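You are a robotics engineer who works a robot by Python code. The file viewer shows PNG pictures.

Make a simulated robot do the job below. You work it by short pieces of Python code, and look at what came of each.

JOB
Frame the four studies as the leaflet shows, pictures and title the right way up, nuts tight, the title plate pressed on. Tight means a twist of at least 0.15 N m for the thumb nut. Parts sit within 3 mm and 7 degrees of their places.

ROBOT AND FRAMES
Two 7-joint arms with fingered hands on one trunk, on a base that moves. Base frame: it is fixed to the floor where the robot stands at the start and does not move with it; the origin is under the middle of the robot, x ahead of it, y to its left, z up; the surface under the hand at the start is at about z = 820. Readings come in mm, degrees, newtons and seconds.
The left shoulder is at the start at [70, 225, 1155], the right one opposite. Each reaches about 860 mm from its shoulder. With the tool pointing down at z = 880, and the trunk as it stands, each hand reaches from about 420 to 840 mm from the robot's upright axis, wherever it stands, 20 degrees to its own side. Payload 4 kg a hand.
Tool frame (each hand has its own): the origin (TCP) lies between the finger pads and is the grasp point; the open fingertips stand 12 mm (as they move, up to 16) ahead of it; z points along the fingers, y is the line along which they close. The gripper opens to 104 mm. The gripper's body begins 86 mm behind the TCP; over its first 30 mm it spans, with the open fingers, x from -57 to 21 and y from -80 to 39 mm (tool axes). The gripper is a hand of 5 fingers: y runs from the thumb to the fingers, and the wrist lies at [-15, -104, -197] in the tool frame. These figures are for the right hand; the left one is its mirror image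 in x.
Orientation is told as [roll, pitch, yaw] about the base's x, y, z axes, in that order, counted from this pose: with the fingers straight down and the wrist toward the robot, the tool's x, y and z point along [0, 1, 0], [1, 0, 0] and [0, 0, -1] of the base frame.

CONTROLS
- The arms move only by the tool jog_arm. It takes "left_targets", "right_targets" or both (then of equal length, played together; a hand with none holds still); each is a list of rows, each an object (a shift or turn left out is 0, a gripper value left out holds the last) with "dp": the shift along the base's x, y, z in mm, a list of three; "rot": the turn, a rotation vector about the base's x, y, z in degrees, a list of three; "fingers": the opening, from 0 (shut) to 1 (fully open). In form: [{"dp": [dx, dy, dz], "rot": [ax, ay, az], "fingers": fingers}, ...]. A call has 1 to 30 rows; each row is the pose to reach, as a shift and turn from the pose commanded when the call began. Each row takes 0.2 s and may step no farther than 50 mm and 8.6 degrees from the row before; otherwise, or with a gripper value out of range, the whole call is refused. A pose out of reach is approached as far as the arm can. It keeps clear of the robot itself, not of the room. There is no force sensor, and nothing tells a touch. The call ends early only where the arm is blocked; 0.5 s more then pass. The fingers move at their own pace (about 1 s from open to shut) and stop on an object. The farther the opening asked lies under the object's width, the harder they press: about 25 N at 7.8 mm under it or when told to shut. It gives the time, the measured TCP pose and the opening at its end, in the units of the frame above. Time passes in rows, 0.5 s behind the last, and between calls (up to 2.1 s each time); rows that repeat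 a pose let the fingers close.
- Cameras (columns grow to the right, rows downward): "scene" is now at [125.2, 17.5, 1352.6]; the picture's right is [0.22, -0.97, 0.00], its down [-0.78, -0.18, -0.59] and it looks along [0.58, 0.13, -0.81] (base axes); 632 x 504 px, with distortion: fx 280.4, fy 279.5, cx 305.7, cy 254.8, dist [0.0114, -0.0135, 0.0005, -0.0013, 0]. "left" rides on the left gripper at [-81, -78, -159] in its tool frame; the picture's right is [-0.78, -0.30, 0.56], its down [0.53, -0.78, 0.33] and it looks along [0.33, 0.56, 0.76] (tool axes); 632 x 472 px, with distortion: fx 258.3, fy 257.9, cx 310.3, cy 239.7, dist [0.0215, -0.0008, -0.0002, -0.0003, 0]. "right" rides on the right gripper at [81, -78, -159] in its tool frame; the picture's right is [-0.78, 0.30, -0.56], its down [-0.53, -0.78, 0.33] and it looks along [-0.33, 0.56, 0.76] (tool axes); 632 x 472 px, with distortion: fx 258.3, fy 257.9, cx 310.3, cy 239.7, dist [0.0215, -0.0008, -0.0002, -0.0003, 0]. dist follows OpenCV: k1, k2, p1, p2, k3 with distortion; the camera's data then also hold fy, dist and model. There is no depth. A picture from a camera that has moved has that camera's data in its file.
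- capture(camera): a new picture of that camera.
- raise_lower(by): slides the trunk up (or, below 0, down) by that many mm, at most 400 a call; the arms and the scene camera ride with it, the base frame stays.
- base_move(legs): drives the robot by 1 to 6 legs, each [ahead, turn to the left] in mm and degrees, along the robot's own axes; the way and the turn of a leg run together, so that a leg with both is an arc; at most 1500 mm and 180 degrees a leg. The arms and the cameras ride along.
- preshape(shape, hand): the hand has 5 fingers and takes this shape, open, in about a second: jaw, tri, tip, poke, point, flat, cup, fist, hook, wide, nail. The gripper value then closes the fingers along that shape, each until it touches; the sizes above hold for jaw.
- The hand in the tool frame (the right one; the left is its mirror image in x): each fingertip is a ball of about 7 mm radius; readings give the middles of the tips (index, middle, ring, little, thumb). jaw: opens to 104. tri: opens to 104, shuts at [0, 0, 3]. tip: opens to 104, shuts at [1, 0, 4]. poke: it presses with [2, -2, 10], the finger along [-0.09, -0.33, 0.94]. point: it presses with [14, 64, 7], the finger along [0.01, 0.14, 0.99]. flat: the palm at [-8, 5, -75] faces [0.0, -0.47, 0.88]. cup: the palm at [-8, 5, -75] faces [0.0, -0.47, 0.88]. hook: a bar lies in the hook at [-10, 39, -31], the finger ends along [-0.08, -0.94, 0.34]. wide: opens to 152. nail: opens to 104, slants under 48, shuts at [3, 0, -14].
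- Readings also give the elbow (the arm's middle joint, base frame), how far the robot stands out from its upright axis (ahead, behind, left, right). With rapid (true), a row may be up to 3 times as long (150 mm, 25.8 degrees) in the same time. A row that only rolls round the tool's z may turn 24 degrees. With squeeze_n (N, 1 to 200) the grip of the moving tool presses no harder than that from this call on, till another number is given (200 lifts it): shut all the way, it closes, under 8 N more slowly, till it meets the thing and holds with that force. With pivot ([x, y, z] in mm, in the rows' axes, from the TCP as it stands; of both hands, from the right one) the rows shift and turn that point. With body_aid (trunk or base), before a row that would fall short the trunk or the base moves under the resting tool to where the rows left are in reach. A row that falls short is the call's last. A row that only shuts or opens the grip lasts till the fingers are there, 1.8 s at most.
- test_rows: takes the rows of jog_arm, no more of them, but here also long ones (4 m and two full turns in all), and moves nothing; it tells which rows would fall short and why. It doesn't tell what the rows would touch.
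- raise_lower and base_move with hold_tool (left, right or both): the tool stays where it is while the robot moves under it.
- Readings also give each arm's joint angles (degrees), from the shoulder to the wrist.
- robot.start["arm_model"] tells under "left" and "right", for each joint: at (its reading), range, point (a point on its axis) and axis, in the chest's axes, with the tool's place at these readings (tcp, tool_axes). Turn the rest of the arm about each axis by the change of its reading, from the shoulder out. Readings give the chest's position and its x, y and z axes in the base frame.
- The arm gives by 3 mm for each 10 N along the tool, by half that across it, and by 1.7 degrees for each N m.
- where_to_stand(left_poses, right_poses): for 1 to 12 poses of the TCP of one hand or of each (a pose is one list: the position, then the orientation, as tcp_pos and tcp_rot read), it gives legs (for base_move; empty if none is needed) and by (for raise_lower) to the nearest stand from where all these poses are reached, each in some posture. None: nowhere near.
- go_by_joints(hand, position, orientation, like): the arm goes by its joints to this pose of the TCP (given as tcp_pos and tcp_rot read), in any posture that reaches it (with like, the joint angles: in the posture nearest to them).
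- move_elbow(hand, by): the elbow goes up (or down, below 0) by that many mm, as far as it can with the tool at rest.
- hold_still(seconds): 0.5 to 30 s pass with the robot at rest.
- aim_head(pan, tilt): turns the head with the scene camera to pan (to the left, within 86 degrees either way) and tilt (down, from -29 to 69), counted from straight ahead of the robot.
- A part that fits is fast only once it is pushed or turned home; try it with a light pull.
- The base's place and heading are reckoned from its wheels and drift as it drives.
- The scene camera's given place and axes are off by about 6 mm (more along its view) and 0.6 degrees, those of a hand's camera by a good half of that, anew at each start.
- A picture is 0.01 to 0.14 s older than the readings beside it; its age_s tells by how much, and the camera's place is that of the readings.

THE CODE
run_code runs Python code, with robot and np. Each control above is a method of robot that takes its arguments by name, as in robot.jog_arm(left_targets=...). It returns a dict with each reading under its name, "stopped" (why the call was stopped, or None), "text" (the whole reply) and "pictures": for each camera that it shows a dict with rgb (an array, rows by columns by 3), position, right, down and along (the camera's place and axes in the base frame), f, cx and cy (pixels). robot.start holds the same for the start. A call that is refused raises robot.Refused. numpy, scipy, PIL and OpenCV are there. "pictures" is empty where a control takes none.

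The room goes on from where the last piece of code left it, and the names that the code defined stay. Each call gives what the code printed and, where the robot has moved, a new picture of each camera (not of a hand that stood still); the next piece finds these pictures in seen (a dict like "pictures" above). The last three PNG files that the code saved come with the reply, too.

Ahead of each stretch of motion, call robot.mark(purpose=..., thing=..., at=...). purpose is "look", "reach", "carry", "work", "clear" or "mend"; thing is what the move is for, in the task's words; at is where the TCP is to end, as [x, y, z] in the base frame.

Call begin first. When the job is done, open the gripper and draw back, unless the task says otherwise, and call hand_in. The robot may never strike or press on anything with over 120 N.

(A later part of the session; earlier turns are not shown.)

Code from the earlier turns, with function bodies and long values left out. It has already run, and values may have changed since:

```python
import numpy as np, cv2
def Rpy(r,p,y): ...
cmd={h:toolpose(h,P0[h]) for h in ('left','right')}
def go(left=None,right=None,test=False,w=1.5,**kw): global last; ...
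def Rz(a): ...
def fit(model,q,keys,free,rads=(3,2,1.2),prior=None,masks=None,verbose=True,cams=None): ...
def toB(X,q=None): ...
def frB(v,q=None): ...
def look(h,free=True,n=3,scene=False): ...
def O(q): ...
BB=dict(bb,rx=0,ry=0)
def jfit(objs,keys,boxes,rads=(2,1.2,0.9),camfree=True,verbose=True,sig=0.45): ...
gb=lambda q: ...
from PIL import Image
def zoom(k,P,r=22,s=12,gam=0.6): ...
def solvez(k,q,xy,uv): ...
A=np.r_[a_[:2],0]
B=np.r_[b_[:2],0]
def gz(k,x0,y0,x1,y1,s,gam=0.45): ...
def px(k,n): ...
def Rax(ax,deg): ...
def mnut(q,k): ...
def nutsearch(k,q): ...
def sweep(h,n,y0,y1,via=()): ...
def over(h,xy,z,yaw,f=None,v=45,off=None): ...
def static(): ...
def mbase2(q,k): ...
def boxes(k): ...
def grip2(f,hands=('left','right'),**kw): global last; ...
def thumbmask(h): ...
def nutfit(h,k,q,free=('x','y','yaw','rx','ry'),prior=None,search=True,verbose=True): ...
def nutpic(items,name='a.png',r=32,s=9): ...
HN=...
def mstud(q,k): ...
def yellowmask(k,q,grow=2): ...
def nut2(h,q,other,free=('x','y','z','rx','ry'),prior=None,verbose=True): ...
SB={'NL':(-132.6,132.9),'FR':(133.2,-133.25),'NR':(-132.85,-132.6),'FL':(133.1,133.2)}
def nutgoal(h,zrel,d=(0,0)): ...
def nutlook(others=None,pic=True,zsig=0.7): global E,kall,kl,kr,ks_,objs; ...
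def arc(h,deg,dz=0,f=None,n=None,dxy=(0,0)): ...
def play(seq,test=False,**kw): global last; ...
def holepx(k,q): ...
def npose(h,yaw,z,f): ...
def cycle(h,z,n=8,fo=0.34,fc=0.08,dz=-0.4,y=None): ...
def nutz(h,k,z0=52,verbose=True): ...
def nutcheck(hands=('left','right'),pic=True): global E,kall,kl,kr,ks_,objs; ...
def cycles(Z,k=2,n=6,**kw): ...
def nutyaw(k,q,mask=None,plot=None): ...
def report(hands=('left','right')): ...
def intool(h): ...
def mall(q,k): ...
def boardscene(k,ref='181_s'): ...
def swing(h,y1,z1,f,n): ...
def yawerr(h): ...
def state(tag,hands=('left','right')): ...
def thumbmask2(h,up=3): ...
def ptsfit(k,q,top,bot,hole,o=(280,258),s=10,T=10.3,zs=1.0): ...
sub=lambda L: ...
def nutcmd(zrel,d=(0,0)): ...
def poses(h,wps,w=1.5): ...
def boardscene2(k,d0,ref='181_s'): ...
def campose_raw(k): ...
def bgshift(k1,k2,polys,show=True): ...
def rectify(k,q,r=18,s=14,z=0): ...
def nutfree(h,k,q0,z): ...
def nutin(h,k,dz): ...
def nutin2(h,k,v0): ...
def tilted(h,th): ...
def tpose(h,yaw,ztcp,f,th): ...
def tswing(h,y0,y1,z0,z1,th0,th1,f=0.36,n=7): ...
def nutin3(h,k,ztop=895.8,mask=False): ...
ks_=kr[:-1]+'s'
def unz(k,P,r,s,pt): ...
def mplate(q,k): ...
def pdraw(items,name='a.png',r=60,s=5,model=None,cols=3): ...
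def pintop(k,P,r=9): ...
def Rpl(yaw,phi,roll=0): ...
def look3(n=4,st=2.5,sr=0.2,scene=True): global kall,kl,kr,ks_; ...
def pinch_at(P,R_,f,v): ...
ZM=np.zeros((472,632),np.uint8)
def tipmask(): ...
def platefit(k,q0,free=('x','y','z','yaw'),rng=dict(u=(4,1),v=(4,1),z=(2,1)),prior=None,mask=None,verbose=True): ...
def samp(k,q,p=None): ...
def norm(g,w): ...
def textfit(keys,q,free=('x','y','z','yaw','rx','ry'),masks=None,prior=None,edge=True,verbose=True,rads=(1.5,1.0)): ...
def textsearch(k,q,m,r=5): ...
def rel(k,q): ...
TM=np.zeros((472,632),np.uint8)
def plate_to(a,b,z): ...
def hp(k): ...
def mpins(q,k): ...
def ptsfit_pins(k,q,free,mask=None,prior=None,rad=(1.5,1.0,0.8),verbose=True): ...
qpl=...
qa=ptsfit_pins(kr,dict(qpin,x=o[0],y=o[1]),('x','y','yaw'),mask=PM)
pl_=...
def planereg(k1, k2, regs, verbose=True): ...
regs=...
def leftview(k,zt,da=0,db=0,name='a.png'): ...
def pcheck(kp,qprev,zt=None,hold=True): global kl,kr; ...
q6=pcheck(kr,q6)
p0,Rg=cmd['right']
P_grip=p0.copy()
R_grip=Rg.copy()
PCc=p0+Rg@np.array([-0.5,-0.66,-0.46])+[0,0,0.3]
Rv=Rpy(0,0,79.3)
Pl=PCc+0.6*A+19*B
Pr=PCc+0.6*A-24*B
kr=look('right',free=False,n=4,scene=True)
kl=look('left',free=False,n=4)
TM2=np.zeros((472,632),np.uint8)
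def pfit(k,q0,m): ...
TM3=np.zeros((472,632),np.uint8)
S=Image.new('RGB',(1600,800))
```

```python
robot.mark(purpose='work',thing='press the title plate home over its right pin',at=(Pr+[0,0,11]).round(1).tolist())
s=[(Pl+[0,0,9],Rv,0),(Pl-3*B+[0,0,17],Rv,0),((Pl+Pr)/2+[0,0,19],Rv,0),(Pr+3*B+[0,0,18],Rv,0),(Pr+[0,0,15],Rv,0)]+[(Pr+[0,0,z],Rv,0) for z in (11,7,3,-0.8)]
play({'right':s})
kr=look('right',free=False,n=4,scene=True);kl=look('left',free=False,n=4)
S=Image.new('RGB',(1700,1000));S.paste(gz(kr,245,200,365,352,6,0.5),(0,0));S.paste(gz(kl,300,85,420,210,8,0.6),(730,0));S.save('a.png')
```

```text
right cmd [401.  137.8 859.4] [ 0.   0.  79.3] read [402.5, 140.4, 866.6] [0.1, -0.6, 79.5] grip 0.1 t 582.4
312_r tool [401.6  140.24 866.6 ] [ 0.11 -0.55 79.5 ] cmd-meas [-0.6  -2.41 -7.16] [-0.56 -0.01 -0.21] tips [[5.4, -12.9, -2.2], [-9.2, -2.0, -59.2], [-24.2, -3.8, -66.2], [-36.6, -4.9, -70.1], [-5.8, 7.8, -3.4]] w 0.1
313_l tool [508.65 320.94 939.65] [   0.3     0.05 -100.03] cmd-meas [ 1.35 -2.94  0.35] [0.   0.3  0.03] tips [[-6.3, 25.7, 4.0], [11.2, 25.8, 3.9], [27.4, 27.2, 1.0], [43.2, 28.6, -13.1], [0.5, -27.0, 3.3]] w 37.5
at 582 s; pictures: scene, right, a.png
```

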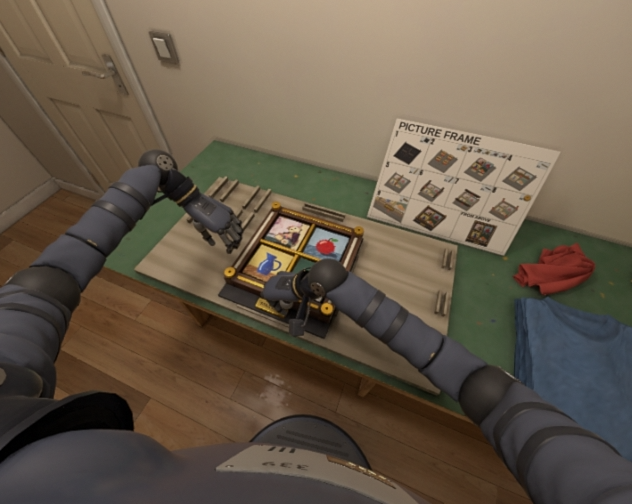

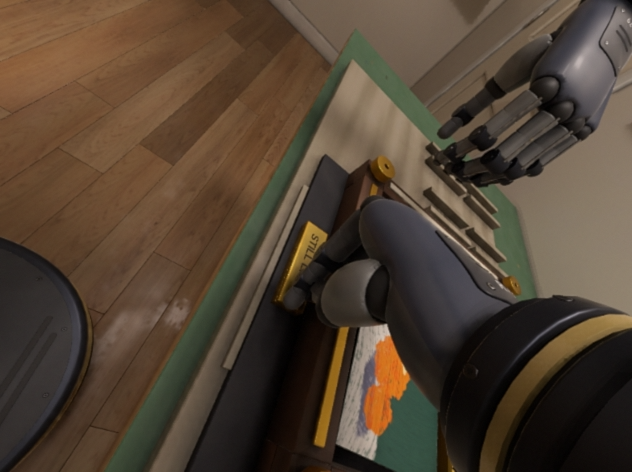

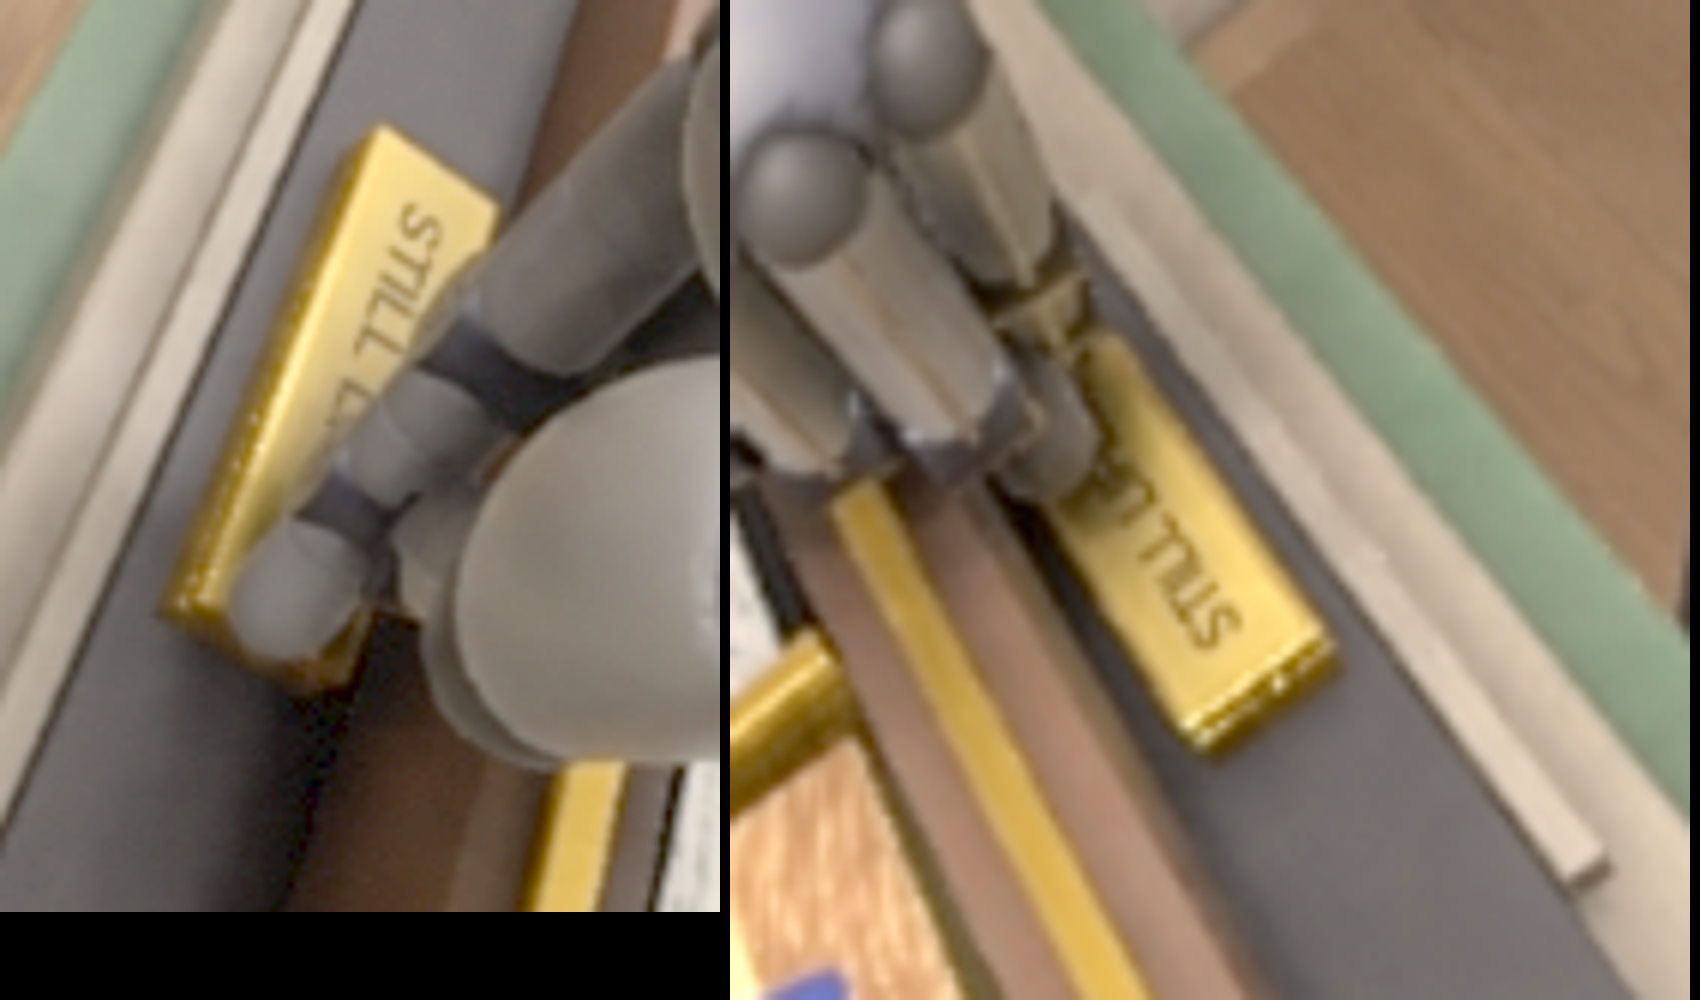

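```python
TM4=np.zeros((472,632),np.uint8);cv2.fillPoly(TM4,[np.array([(281,298),(292,278),(312,258),(324,241),(345,190),(632,190),(632,472),(330,472),(320,325),(285,315)],np.int32)],1)
planereg('294_r',kr,regs);qq=pfit(kr,dict(q6,z=859),TM4)
def edgefit(k,q0,m):
    return fit(mplate,q0,[k],('z','rx','T'),rads=(1.5,1),masks={k:m})
pdraw([('308_r',pfit('308_r',q6,TM3)),('310_r',pfit('310_r',q6,TM2)),(kr,qq)],r=60,s=5)
```

```text
312_r [-1.52 -1.79  2.35  0.15 -0.15 -0.07] mad 0.09 tool moved a,b,z [3.8, -24.56, -22.69] dyaw [11.67 -0.7  -0.92]
{'x': (406.04, 0.12), 'y': (165.7, 0.13), 'z': (858.7, 0.26), 'yaw': (-9.83, 0.16), 'rx': (1.77, 0.44), 'ry': (1.44, 0.81)} ncc {'312_r': 0.88}
312_r pins - plate -0.47 -0.96 -10.3
{'x': (405.73, 0.13), 'y': (165.79, 0.06), 'z': (860.65, 0.26), 'yaw': (-9.59, 0.16), 'rx': (1.96, 0.39), 'ry': (-0.23, 0.86)} ncc {'308_r': 0.85}
308_r pins - plate -0.15 -0.99 -12.25
{'x': (406.08, 0.13), 'y': (165.52, 0.06), 'z': (859.05, 0.27), 'yaw': (-10.12, 0.18), 'rx': (-0.34, 0.49), 'ry': (0.83, 0.81)} ncc {'310_r': 0.9}
310_r pins - plate -0.54 -0.79 -10.65
at 582 s; pictures: a.png
```

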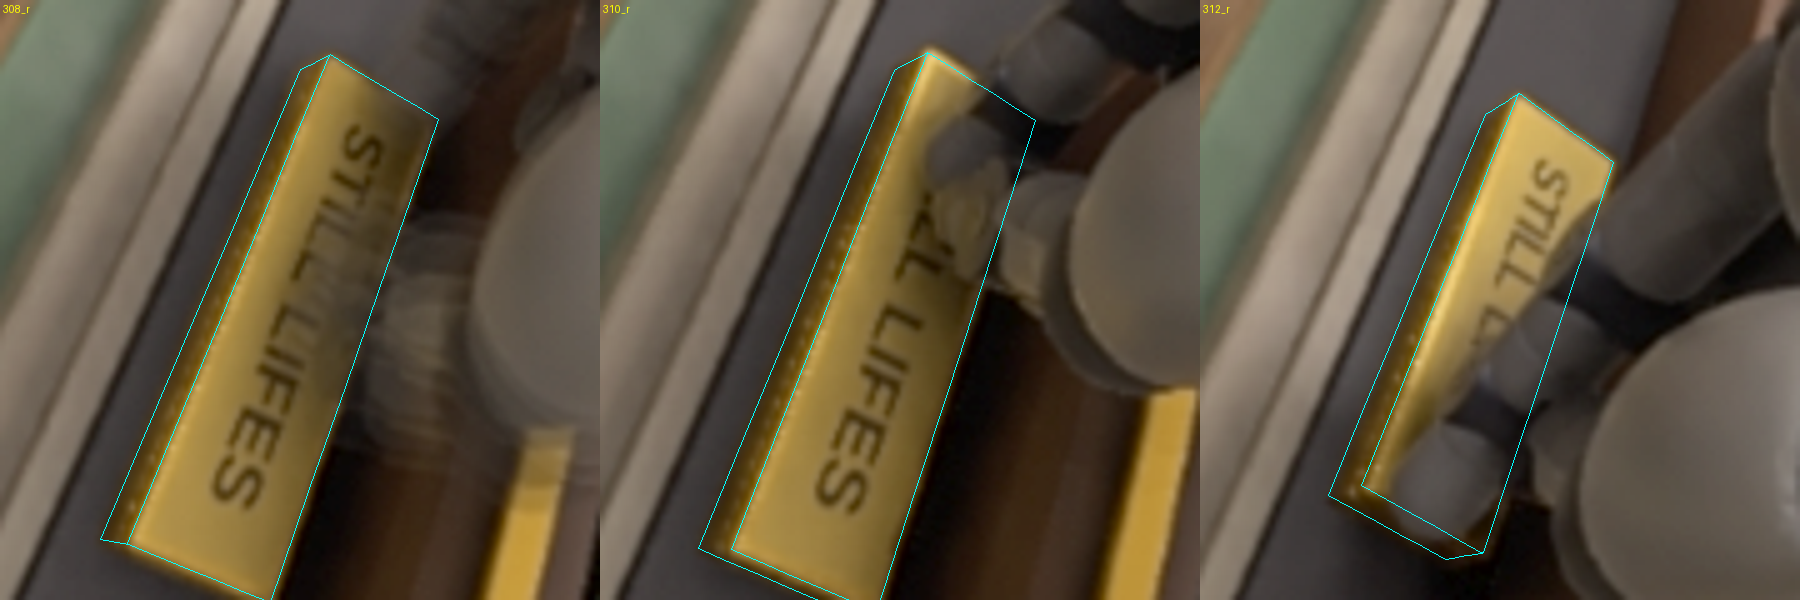

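```python
robot.mark(purpose='reach',thing='title plate, for a light pull',at=(P_grip+[0,0,22]).round(1).tolist())
go(right=[(Pr+[0,0,22],Rv,0.1,12),(P_grip+[0,0,24]-8*B,Rpl(79.3,6),0.88,10),(P_grip+[0,0,22],R_grip,0.88,10)])
import time
kr=look('right',free=False,n=1);kr=look('right',free=False,n=5,scene=True);kl=look('left',free=False,n=4)
planereg('294_r',kr,regs)
TM5=np.zeros((472,632),np.uint8);cv2.fillPoly(TM5,[np.array([(276,340),(297,328),(305,320),(312,300),(322,280),(325,262),(335,250),(310,242),(340,190),(632,190),(632,472),(250,472),(258,356)],np.int32)],1)
q7=pfit(kr,dict(q6,z=859),TM5);pdraw([(kr,q7)],r=70,s=6)
gz(kl,300,85,420,210,8,0.6).save('b.png')
```

```text
right cmd [404.3 162.3 881.4] [-12.    0.   79.3] read [406.4, 165.4, 880.8] [-11.9, -0.2, 79.5] grip 95.5 q [34.3, 3.5, -70.5, 92.7, 27.5, -62.0, -8.9] t 584.7
314_r tool [405.38 165.07 880.09] [-11.68  -0.25  79.47] cmd-meas [-1.09 -2.77  1.3 ] [-0.31 -0.27 -0.17] tips [[0.6, 52.6, 4.2], [-8.0, -2.9, -47.2], [-25.0, -7.0, -54.4], [-36.7, -8.1, -61.6], [0.0, -53.1, 2.5]] w 95.5
315_r tool [405.38 165.07 880.09] [-11.68  -0.25  79.47] cmd-meas [-1.09 -2.77  1.3 ] [-0.31 -0.27 -0.17] tips [[0.6, 52.6, 4.2], [-8.0, -2.9, -47.2], [-25.0, -7.0, -54.4], [-36.7, -8.1, -61.6], [0.0, -53.1, 2.5]] w 95.5
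316_l tool [509.97 323.78 937.6 ] [  0.22   0.01 -99.92] cmd-meas [ 0.03 -5.78  2.4 ] [ 0.03  0.22 -0.08] tips [[-6.3, 25.7, 4.0], [11.2, 25.8, 3.9], [27.4, 27.2, 1.0], [43.2, 28.6, -13.1], [0.5, -27.0, 3.3]] w 37.5
315_r [ 0.08 -0.7   0.52  0.18 -0.07 -0.03] mad 0.04 tool moved a,b,z [4.32, 1.92, -11.11] dyaw [-0.04 -0.43 -0.91]
{'x': (406.21, 0.13), 'y': (165.05, 0.06), 'z': (859.05, 0.18), 'yaw': (-9.71, 0.13), 'rx': (0.68, 0.19), 'ry': (0.77, 0.61)} ncc {'315_r': 0.92}
315_r pins - plate -0.75 -0.35 -10.65
at 585 s; pictures: scene, right, a.png, b.png
```

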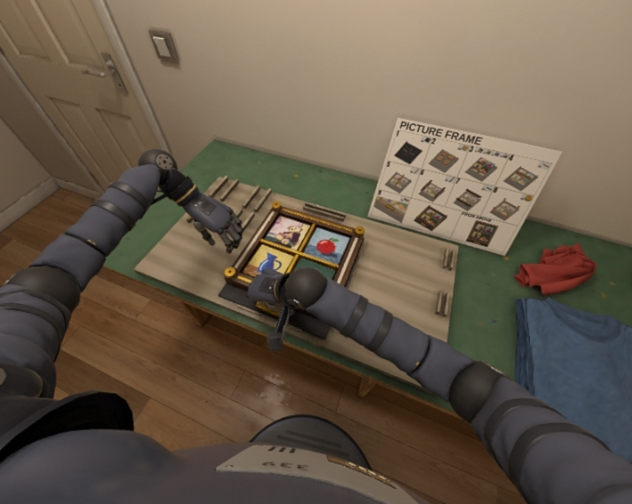

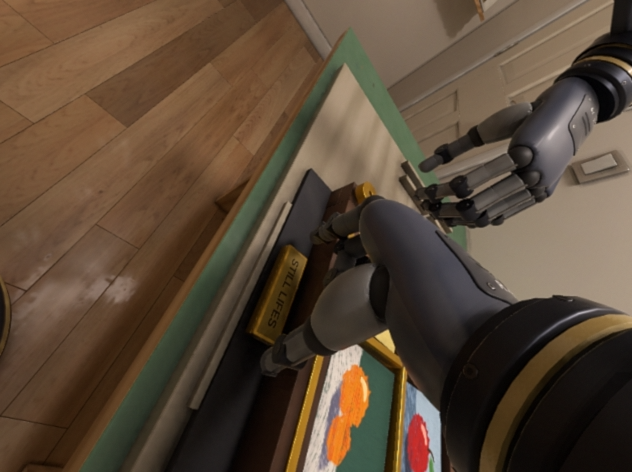

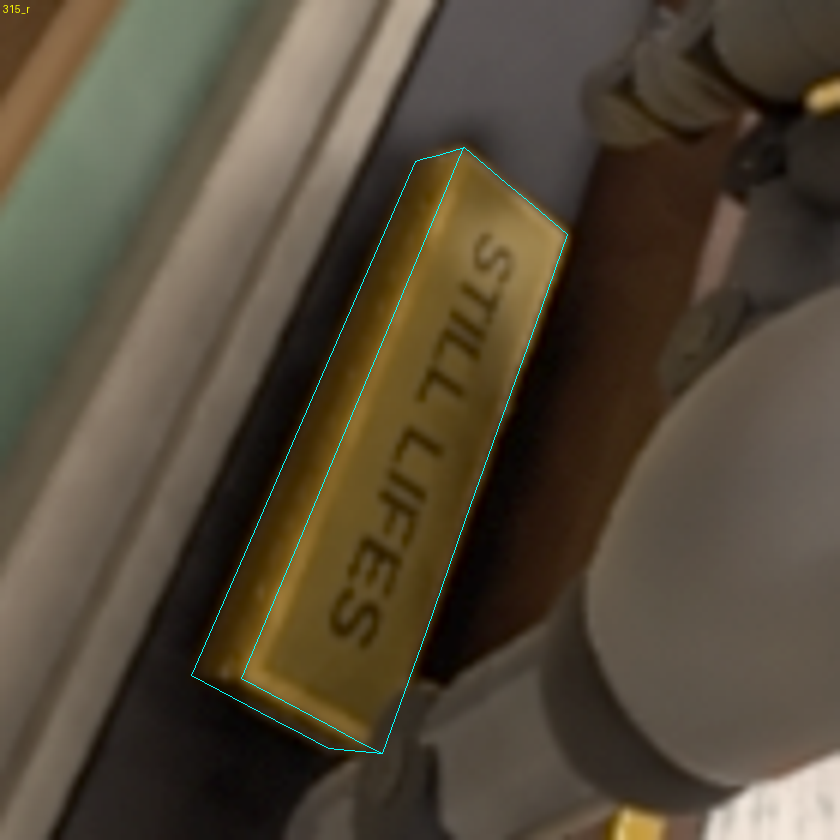

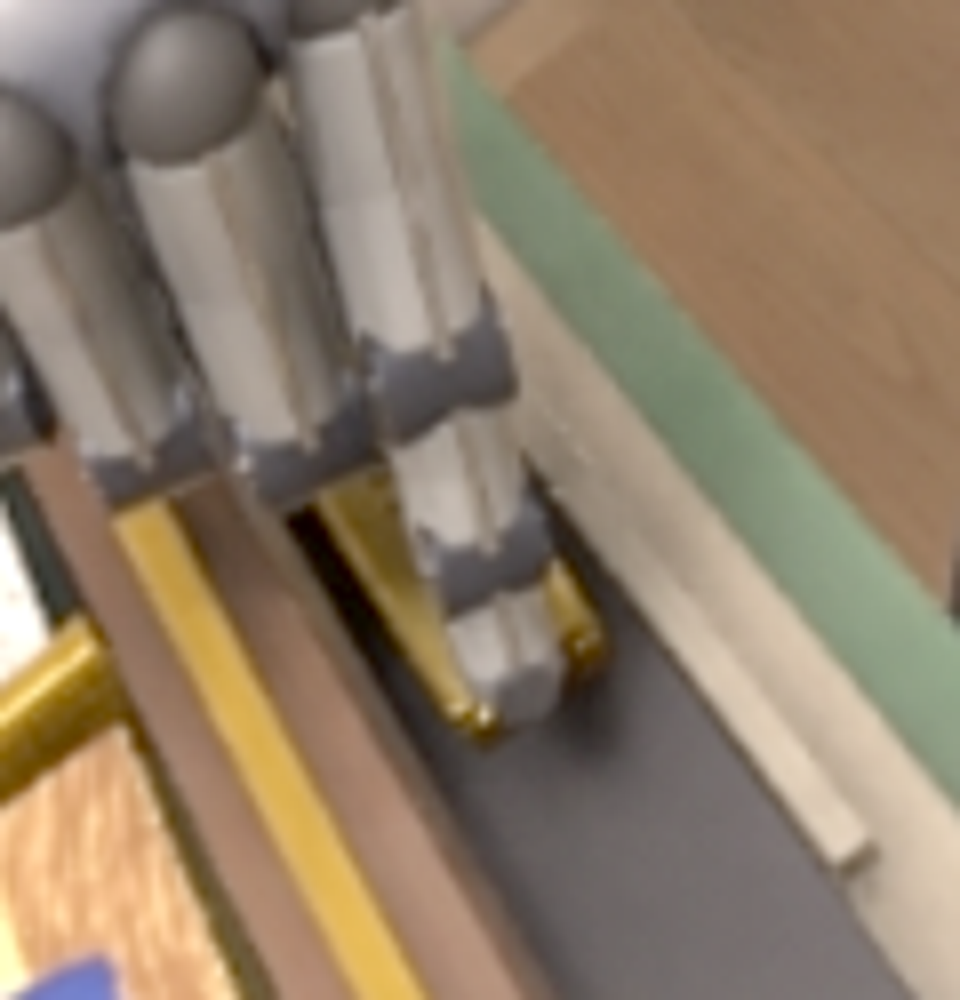

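```python
Pg=P_grip-0.3*A+0.6*B+[0,0,0.2];Rq=Rz(0.5)@R_grip
robot.mark(purpose='reach',thing='title plate, for a light pull',at=Pg.round(1).tolist())
go(right=[(Pg+[0,0,8],Rq,0.88,10),(Pg,Rq,0.86,5)])
grip2(0.0,hands=('right',),squeeze_n=14)
kr=look('right',free=False,n=5);planereg('294_r',kr,regs);q8=pfit(kr,q7,TM);rel(kr,q8);k8=kr
robot.mark(purpose='work',thing='light pull on the title plate',at=(Pg+[0,0,2.6]).round(1).tolist())
play({'right':[(Pg+[0,0,1.3],Rq,0),(Pg+[0,0,2.6],Rq,0)]})
kr=look('right',free=False,n=5);planereg('294_r',kr,regs);q9=pfit(kr,q8,TM);rel(kr,q9)
kl=look('left',free=False,n=4);leftview(kl,12,name='b.png')
```

```text
right cmd [404.1 162.9 859.6] [-12.    0.   79.8] read [404.6, 167.2, 859.2] [-11.8, -0.1, 80.0] grip 90.2 q [33.3, 3.2, -71.4, 89.6, 27.2, -58.7, -10.3] t 586.3
right grip 76.4 [[-0.2, 44.3, 4.2], [-8.3, -2.6, -48.6], [-25.4, -7.2, -56.9], [-36.1, -8.1, -63.6], [-0.9, -45.4, 2.6]] [404.0, 166.5, 858.5] None t 587.4
317_r tool [404.11 165.85 859.75] [-11.71  -0.33  79.94] cmd-meas [-0.01 -2.91 -0.16] [-0.37 -0.23 -0.15] tips [[-0.2, 44.3, 4.2], [-8.3, -2.6, -48.6], [-25.4, -7.2, -56.9], [-36.1, -8.1, -63.6], [-0.9, -45.4, 2.6]] w 76.4
317_r [ 2.24 -0.12 -1.46  0.15  0.03  0.01] mad 0.05 tool moved a,b,z [4.67, 3.4, -33.67] dyaw [ 0.02 -0.46 -0.4 ]
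{'x': (406.47, 0.13), 'y': (164.68, 0.06), 'z': (858.62, 0.16), 'yaw': (-10.1, 0.13), 'rx': (0.15, 0.17), 'ry': (0.41, 0.6)} ncc {'317_r': 0.92}
317_r pins - plate -1.07 -0.03 -10.22
plate top - pinch mid: a,b,z -0.77 -0.88 3.46 in tool [-0.5  -1.41 -0.15] yaw -10.1 tilt 0.2 0.4
right cmd [404.1 162.9 862.2] [-12.    0.   79.8] read [403.9, 166.1, 858.8] [-11.7, -0.2, 79.9] grip 76.4 t 588.3
318_r tool [404.05 165.44 860.02] [-11.67  -0.21  79.97] cmd-meas [ 0.05 -2.5   2.16] [-0.27 -0.28 -0.17] tips [[-0.2, 44.3, 4.2], [-9.2, -2.8, -57.9], [-24.5, -6.0, -64.2], [-35.5, -7.7, -68.7], [-0.9, -45.4, 2.6]] w 76.4
318_r [ 2.03 -0.86 -1.26  0.17  0.03  0.01] mad 0.05 tool moved a,b,z [4.59, 2.26, -33.19] dyaw [ 0.06 -0.36 -0.38]
{'x': (406.51, 0.13), 'y': (164.56, 0.06), 'z': (858.53, 0.15), 'yaw': (-10.15, 0.13), 'rx': (0.05, 0.17), 'ry': (-0.15, 0.59)} ncc {'318_r': 0.91}
318_r pins - plate -1.13 0.08 -10.13
plate top - pinch mid: a,b,z -0.62 0.15 2.89 in tool [-0.53 -0.38  0.44] yaw -10.15 tilt 0.1 -0.1
319_l tool [509.93 323.66 937.5 ] [  0.21  -0.   -99.93] cmd-meas [ 0.07 -5.66  2.5 ] [ 0.04  0.2  -0.07] tips [[-6.3, 25.7, 4.0], [11.2, 25.8, 3.9], [27.4, 27.2, 1.0], [43.2, 28.6, -13.1], [0.5, -27.0, 3.3]] w 37.5
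at 588 s; pictures: scene, right, b.png
```

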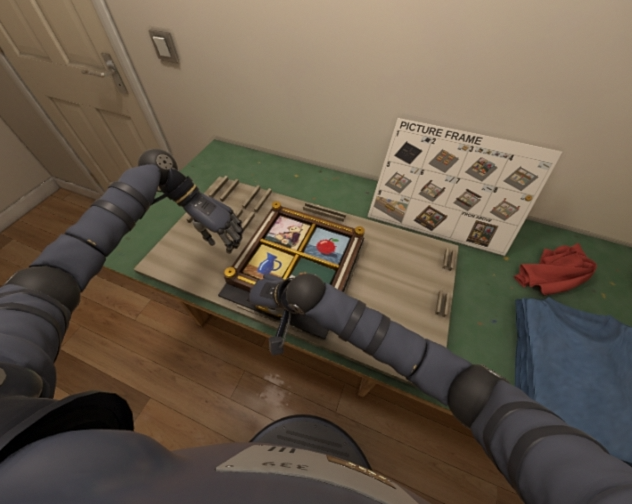

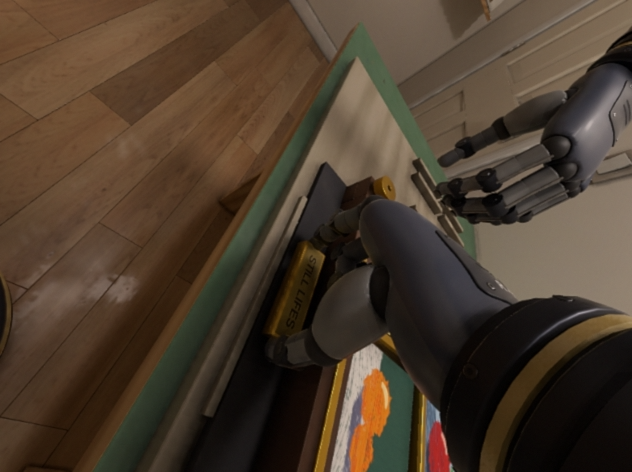

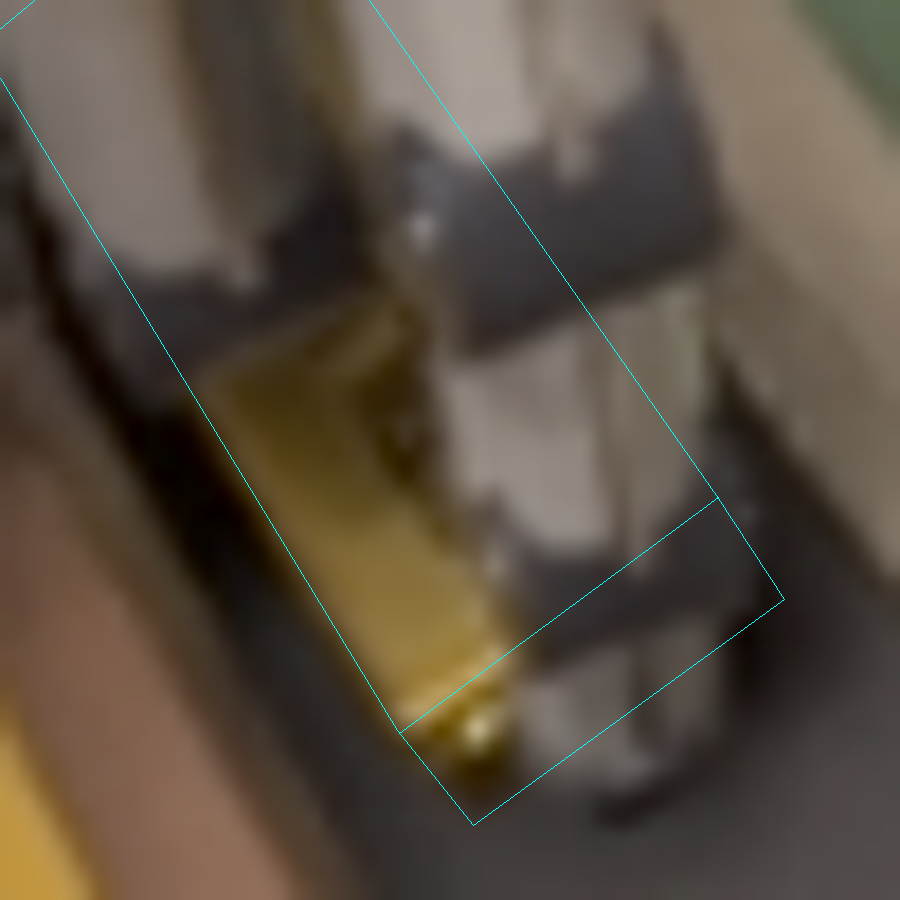

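```python
Rq=cmd['right'][1]
robot.mark(purpose='clear',thing='title plate and frame',at=[380,-170,1010])
play({'right':[(Pg+[0,0,0.6],Rq,0.9)]})
wr=[(Pg+[0,0,14],Rq,0.92,10),(Pg+[-8,-6,70],Rq,0.95,35),(np.array([380,-170,1010.]),Rpy(0,0,35),1.0,45)]
pl,Rl=cmd['left']
wl=[(pl+[0,10,30],Rl,0.6,20),(np.array([470,430,1010.]),Rpy(0,0,-55),1.0,25)]
if go(left=wl,right=wr,test=True):
    go(left=wl,right=wr);look3(n=8)
    gz(ks_,190,170,410,360,6,0.75).save('a.png')
```

```text
right cmd [404.1 162.9 860.2] [-12.    0.   79.8] read [405.5, 166.7, 859.3] [-11.9, -0.3, 79.9] grip 82.4 t 589.0
12 rows: every row is in reach
left cmd [ 470.  430. 1010.] [  0.   0. -55.] read [470.2, 435.6, 1008.8] [0.3, 0.0, -54.9] grip 102.0 q [9.3, 66.9, -4.0, 92.0, 96.7, -73.1, -54.3] t 592.0
right cmd [ 380. -170. 1010.] [ 0.  0. 35.] read [381.1, -166.5, 1009.3] [0.1, -0.3, 35.0] grip 98.6 q [14.5, 54.3, -30.3, 140.7, 43.3, -74.6, 23.9] t 592.0
320_r tool [ 380.1  -167.03 1008.22] [ 0.12 -0.21 35.06] cmd-meas [-0.1  -2.97  1.78] [-0.22  0.11 -0.06] tips [[0.9, 58.2, 1.8], [-9.3, -4.5, -47.5], [-25.3, -7.3, -54.6], [-36.5, -9.7, -61.8], [0.2, -60.0, 2.8]] w 98.6
321_l tool [ 469.55  434.25 1008.95] [  0.09  -0.17 -54.87] cmd-meas [ 0.45 -4.25  1.05] [ 0.09  0.16 -0.13] tips [[-5.9, 58.7, 3.3], [11.3, 58.9, 3.2], [28.3, 60.8, -0.8], [43.5, 57.2, -18.9], [-0.3, -59.5, 0.8]] w 102.0
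at 592 s; pictures: scene, right, left, a.png
```

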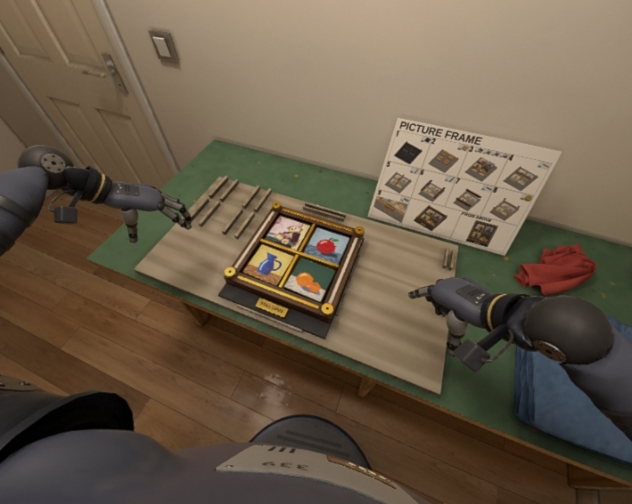

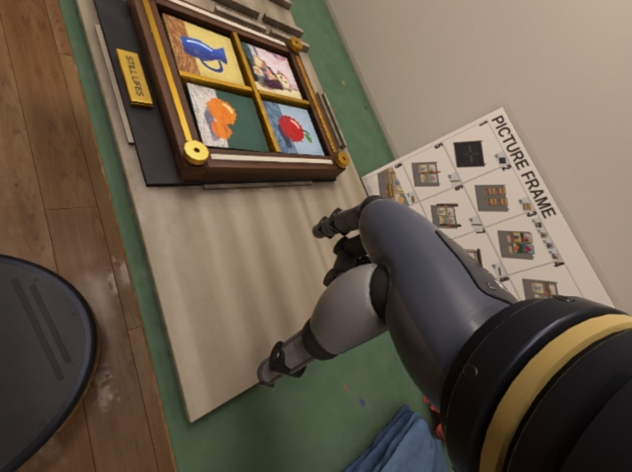

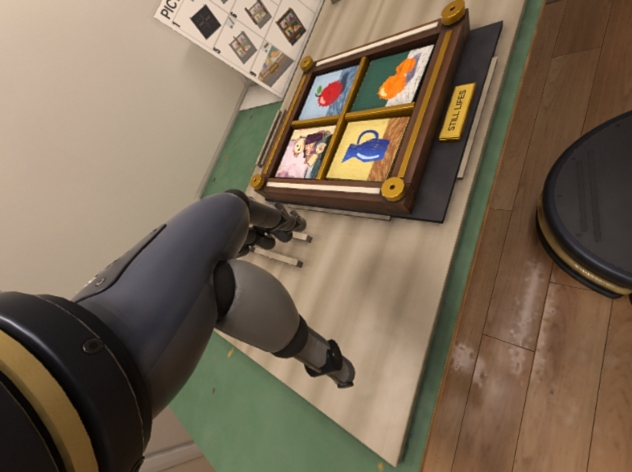

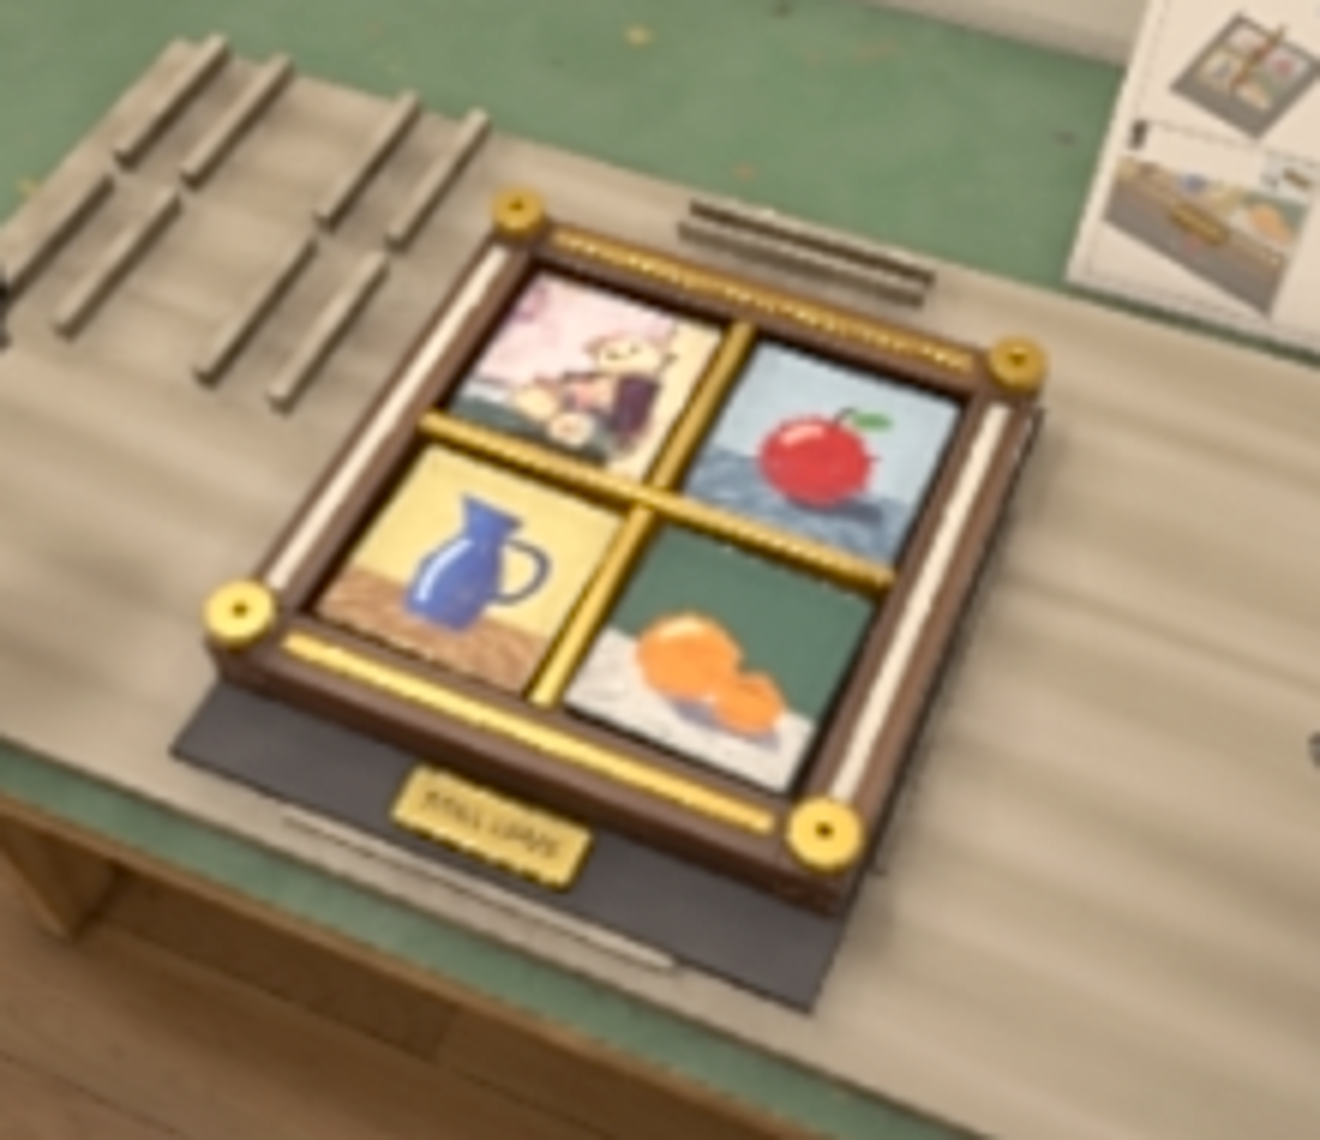

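```python
objs=static();E=jfit(objs,[kl,kr,ks_],boxes,rads=(4,3,2,1.2,0.9),verbose=False)
items=[]
for n in ('NL','NR','FL','FR'):
    p=frB([*SB[n],48.3],BB);q=dict(HN['left'],x=p[0],y=p[1],z=p[2],rx=0,ry=0,Tn=10.5)
    q=fit(mnut,q,[kl,kr],('x','y','z'),rads=(2,1.2,1),masks={kl:ZM,kr:ZM},verbose=False);print(n,toB(O(q),BB).round(1));items+=[(kl,q),(kr,q)]
o=frB([-167,-1,12.5],BB);q=fit(mplate,dict(qpl,x=o[0],y=o[1],z=o[2],yaw=-10,rx=0,ry=0),[kl,kr],('x','y','z','yaw','rx'),rads=(2,1.2,1),masks={kl:ZM,kr:ZM});print('plate',toB(O(q),BB).round(1))
S=Image.new('RGB',(1700,1500));S.paste(gz(kl,240,0,510,230,4,0.7),(0,0));S.paste(gz(kr,100,0,360,200,4,0.7).resize((780,600)),(0,900));
k='239_r';S.paste(gz(k,400,90,460,150,10,0.9).rotate(38,resample=Image.BICUBIC),(1090,0));S.paste(gz(k,355,45,415,112,10,0.9).rotate(38,resample=Image.BICUBIC),(1090,620))
S.save('a.png')
```

```text
NL [-135.4  135.1   53.3]
NR [-133.  -134.3   48.4]
FL [133.1 132.4  48.6]
FR [ 133.3 -133.8   48.6]
{'x': (404.97, 0.07), 'y': (162.58, 0.12), 'z': (858.15, 0.13), 'yaw': (-9.74, 0.15), 'rx': (0.09, 0.21)} {'321_l': (76, 0.17), '320_r': (84, 0.12)}
plate [-167.    -1.1   10.8]
at 592 s; pictures: a.png
```

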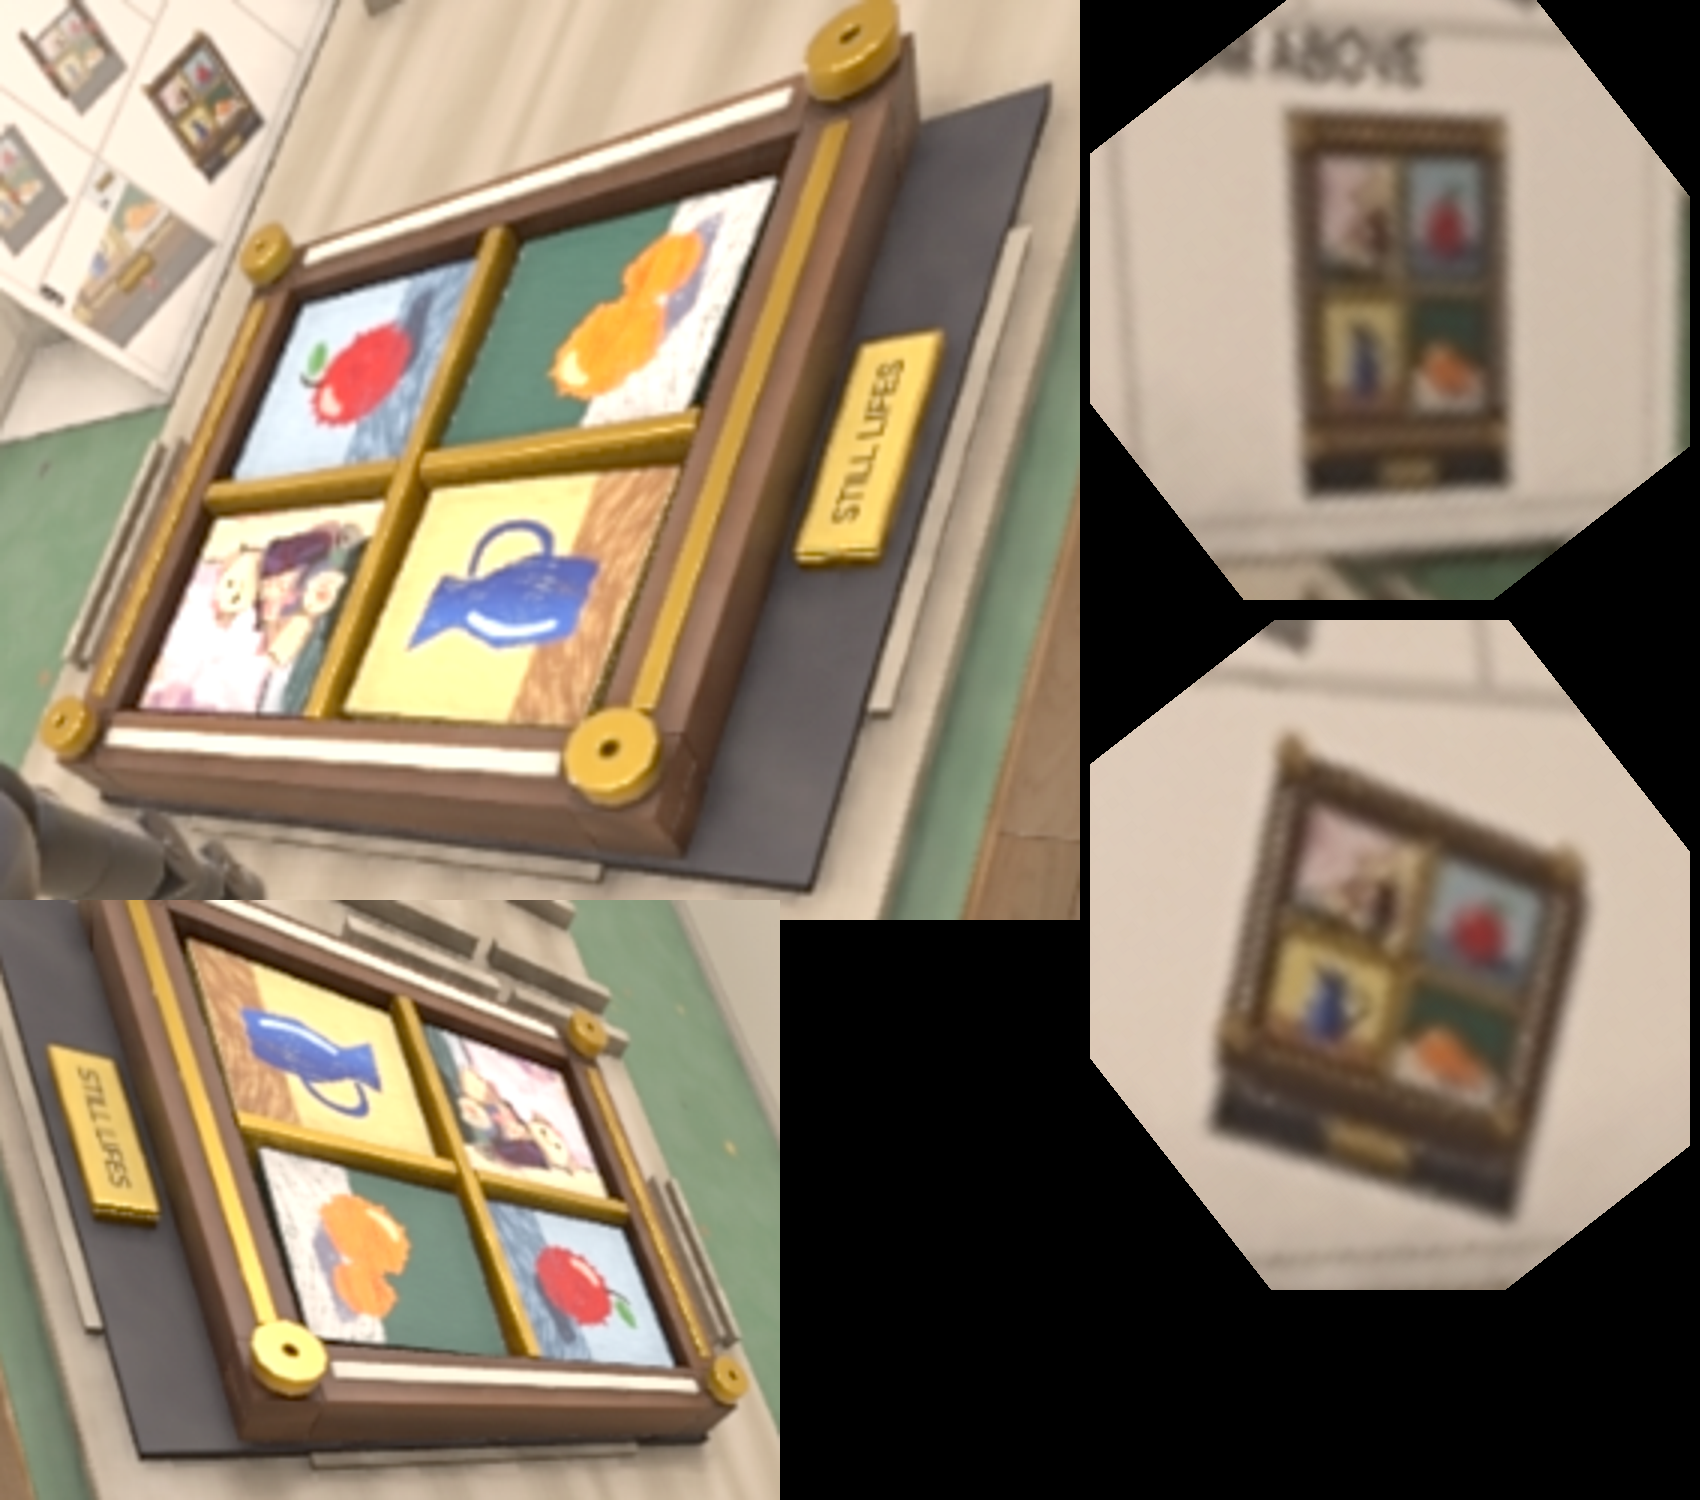

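```python
p=frB([*SB['NL'],48.3],BB);q0=dict(HN['left'],x=p[0],y=p[1],z=p[2],rx=0,ry=0,Tn=10.5)
q=fit(mnut,q0,[kl,ks_],('x','y','z'),rads=(2,1.2,1),masks={kl:ZM},verbose=False);print('NL left+scene',toB(O(q),BB).round(1))
q=fit(mnut,q0,['287_l','286_s'],('x','y','z'),rads=(2,1.2,1),masks={'287_l':ZM},verbose=False);print('NL earlier',toB(O(q),BB).round(1))
q=fit(mnut,q0,[kl],('z',),rads=(2,1.2,1),masks={kl:ZM},verbose=False);print('NL on stud axis',toB(O(q),BB).round(1))
```

```text
NL left+scene [-132.9  132.4   48. ]
NL earlier [-133.1  132.9   48.5]
NL on stud axis [-132.6  132.9   48.4]
at 592 s; pictures: none, as the robot has not moved
```

Request:
hand_in()

```text
Handed in.
```

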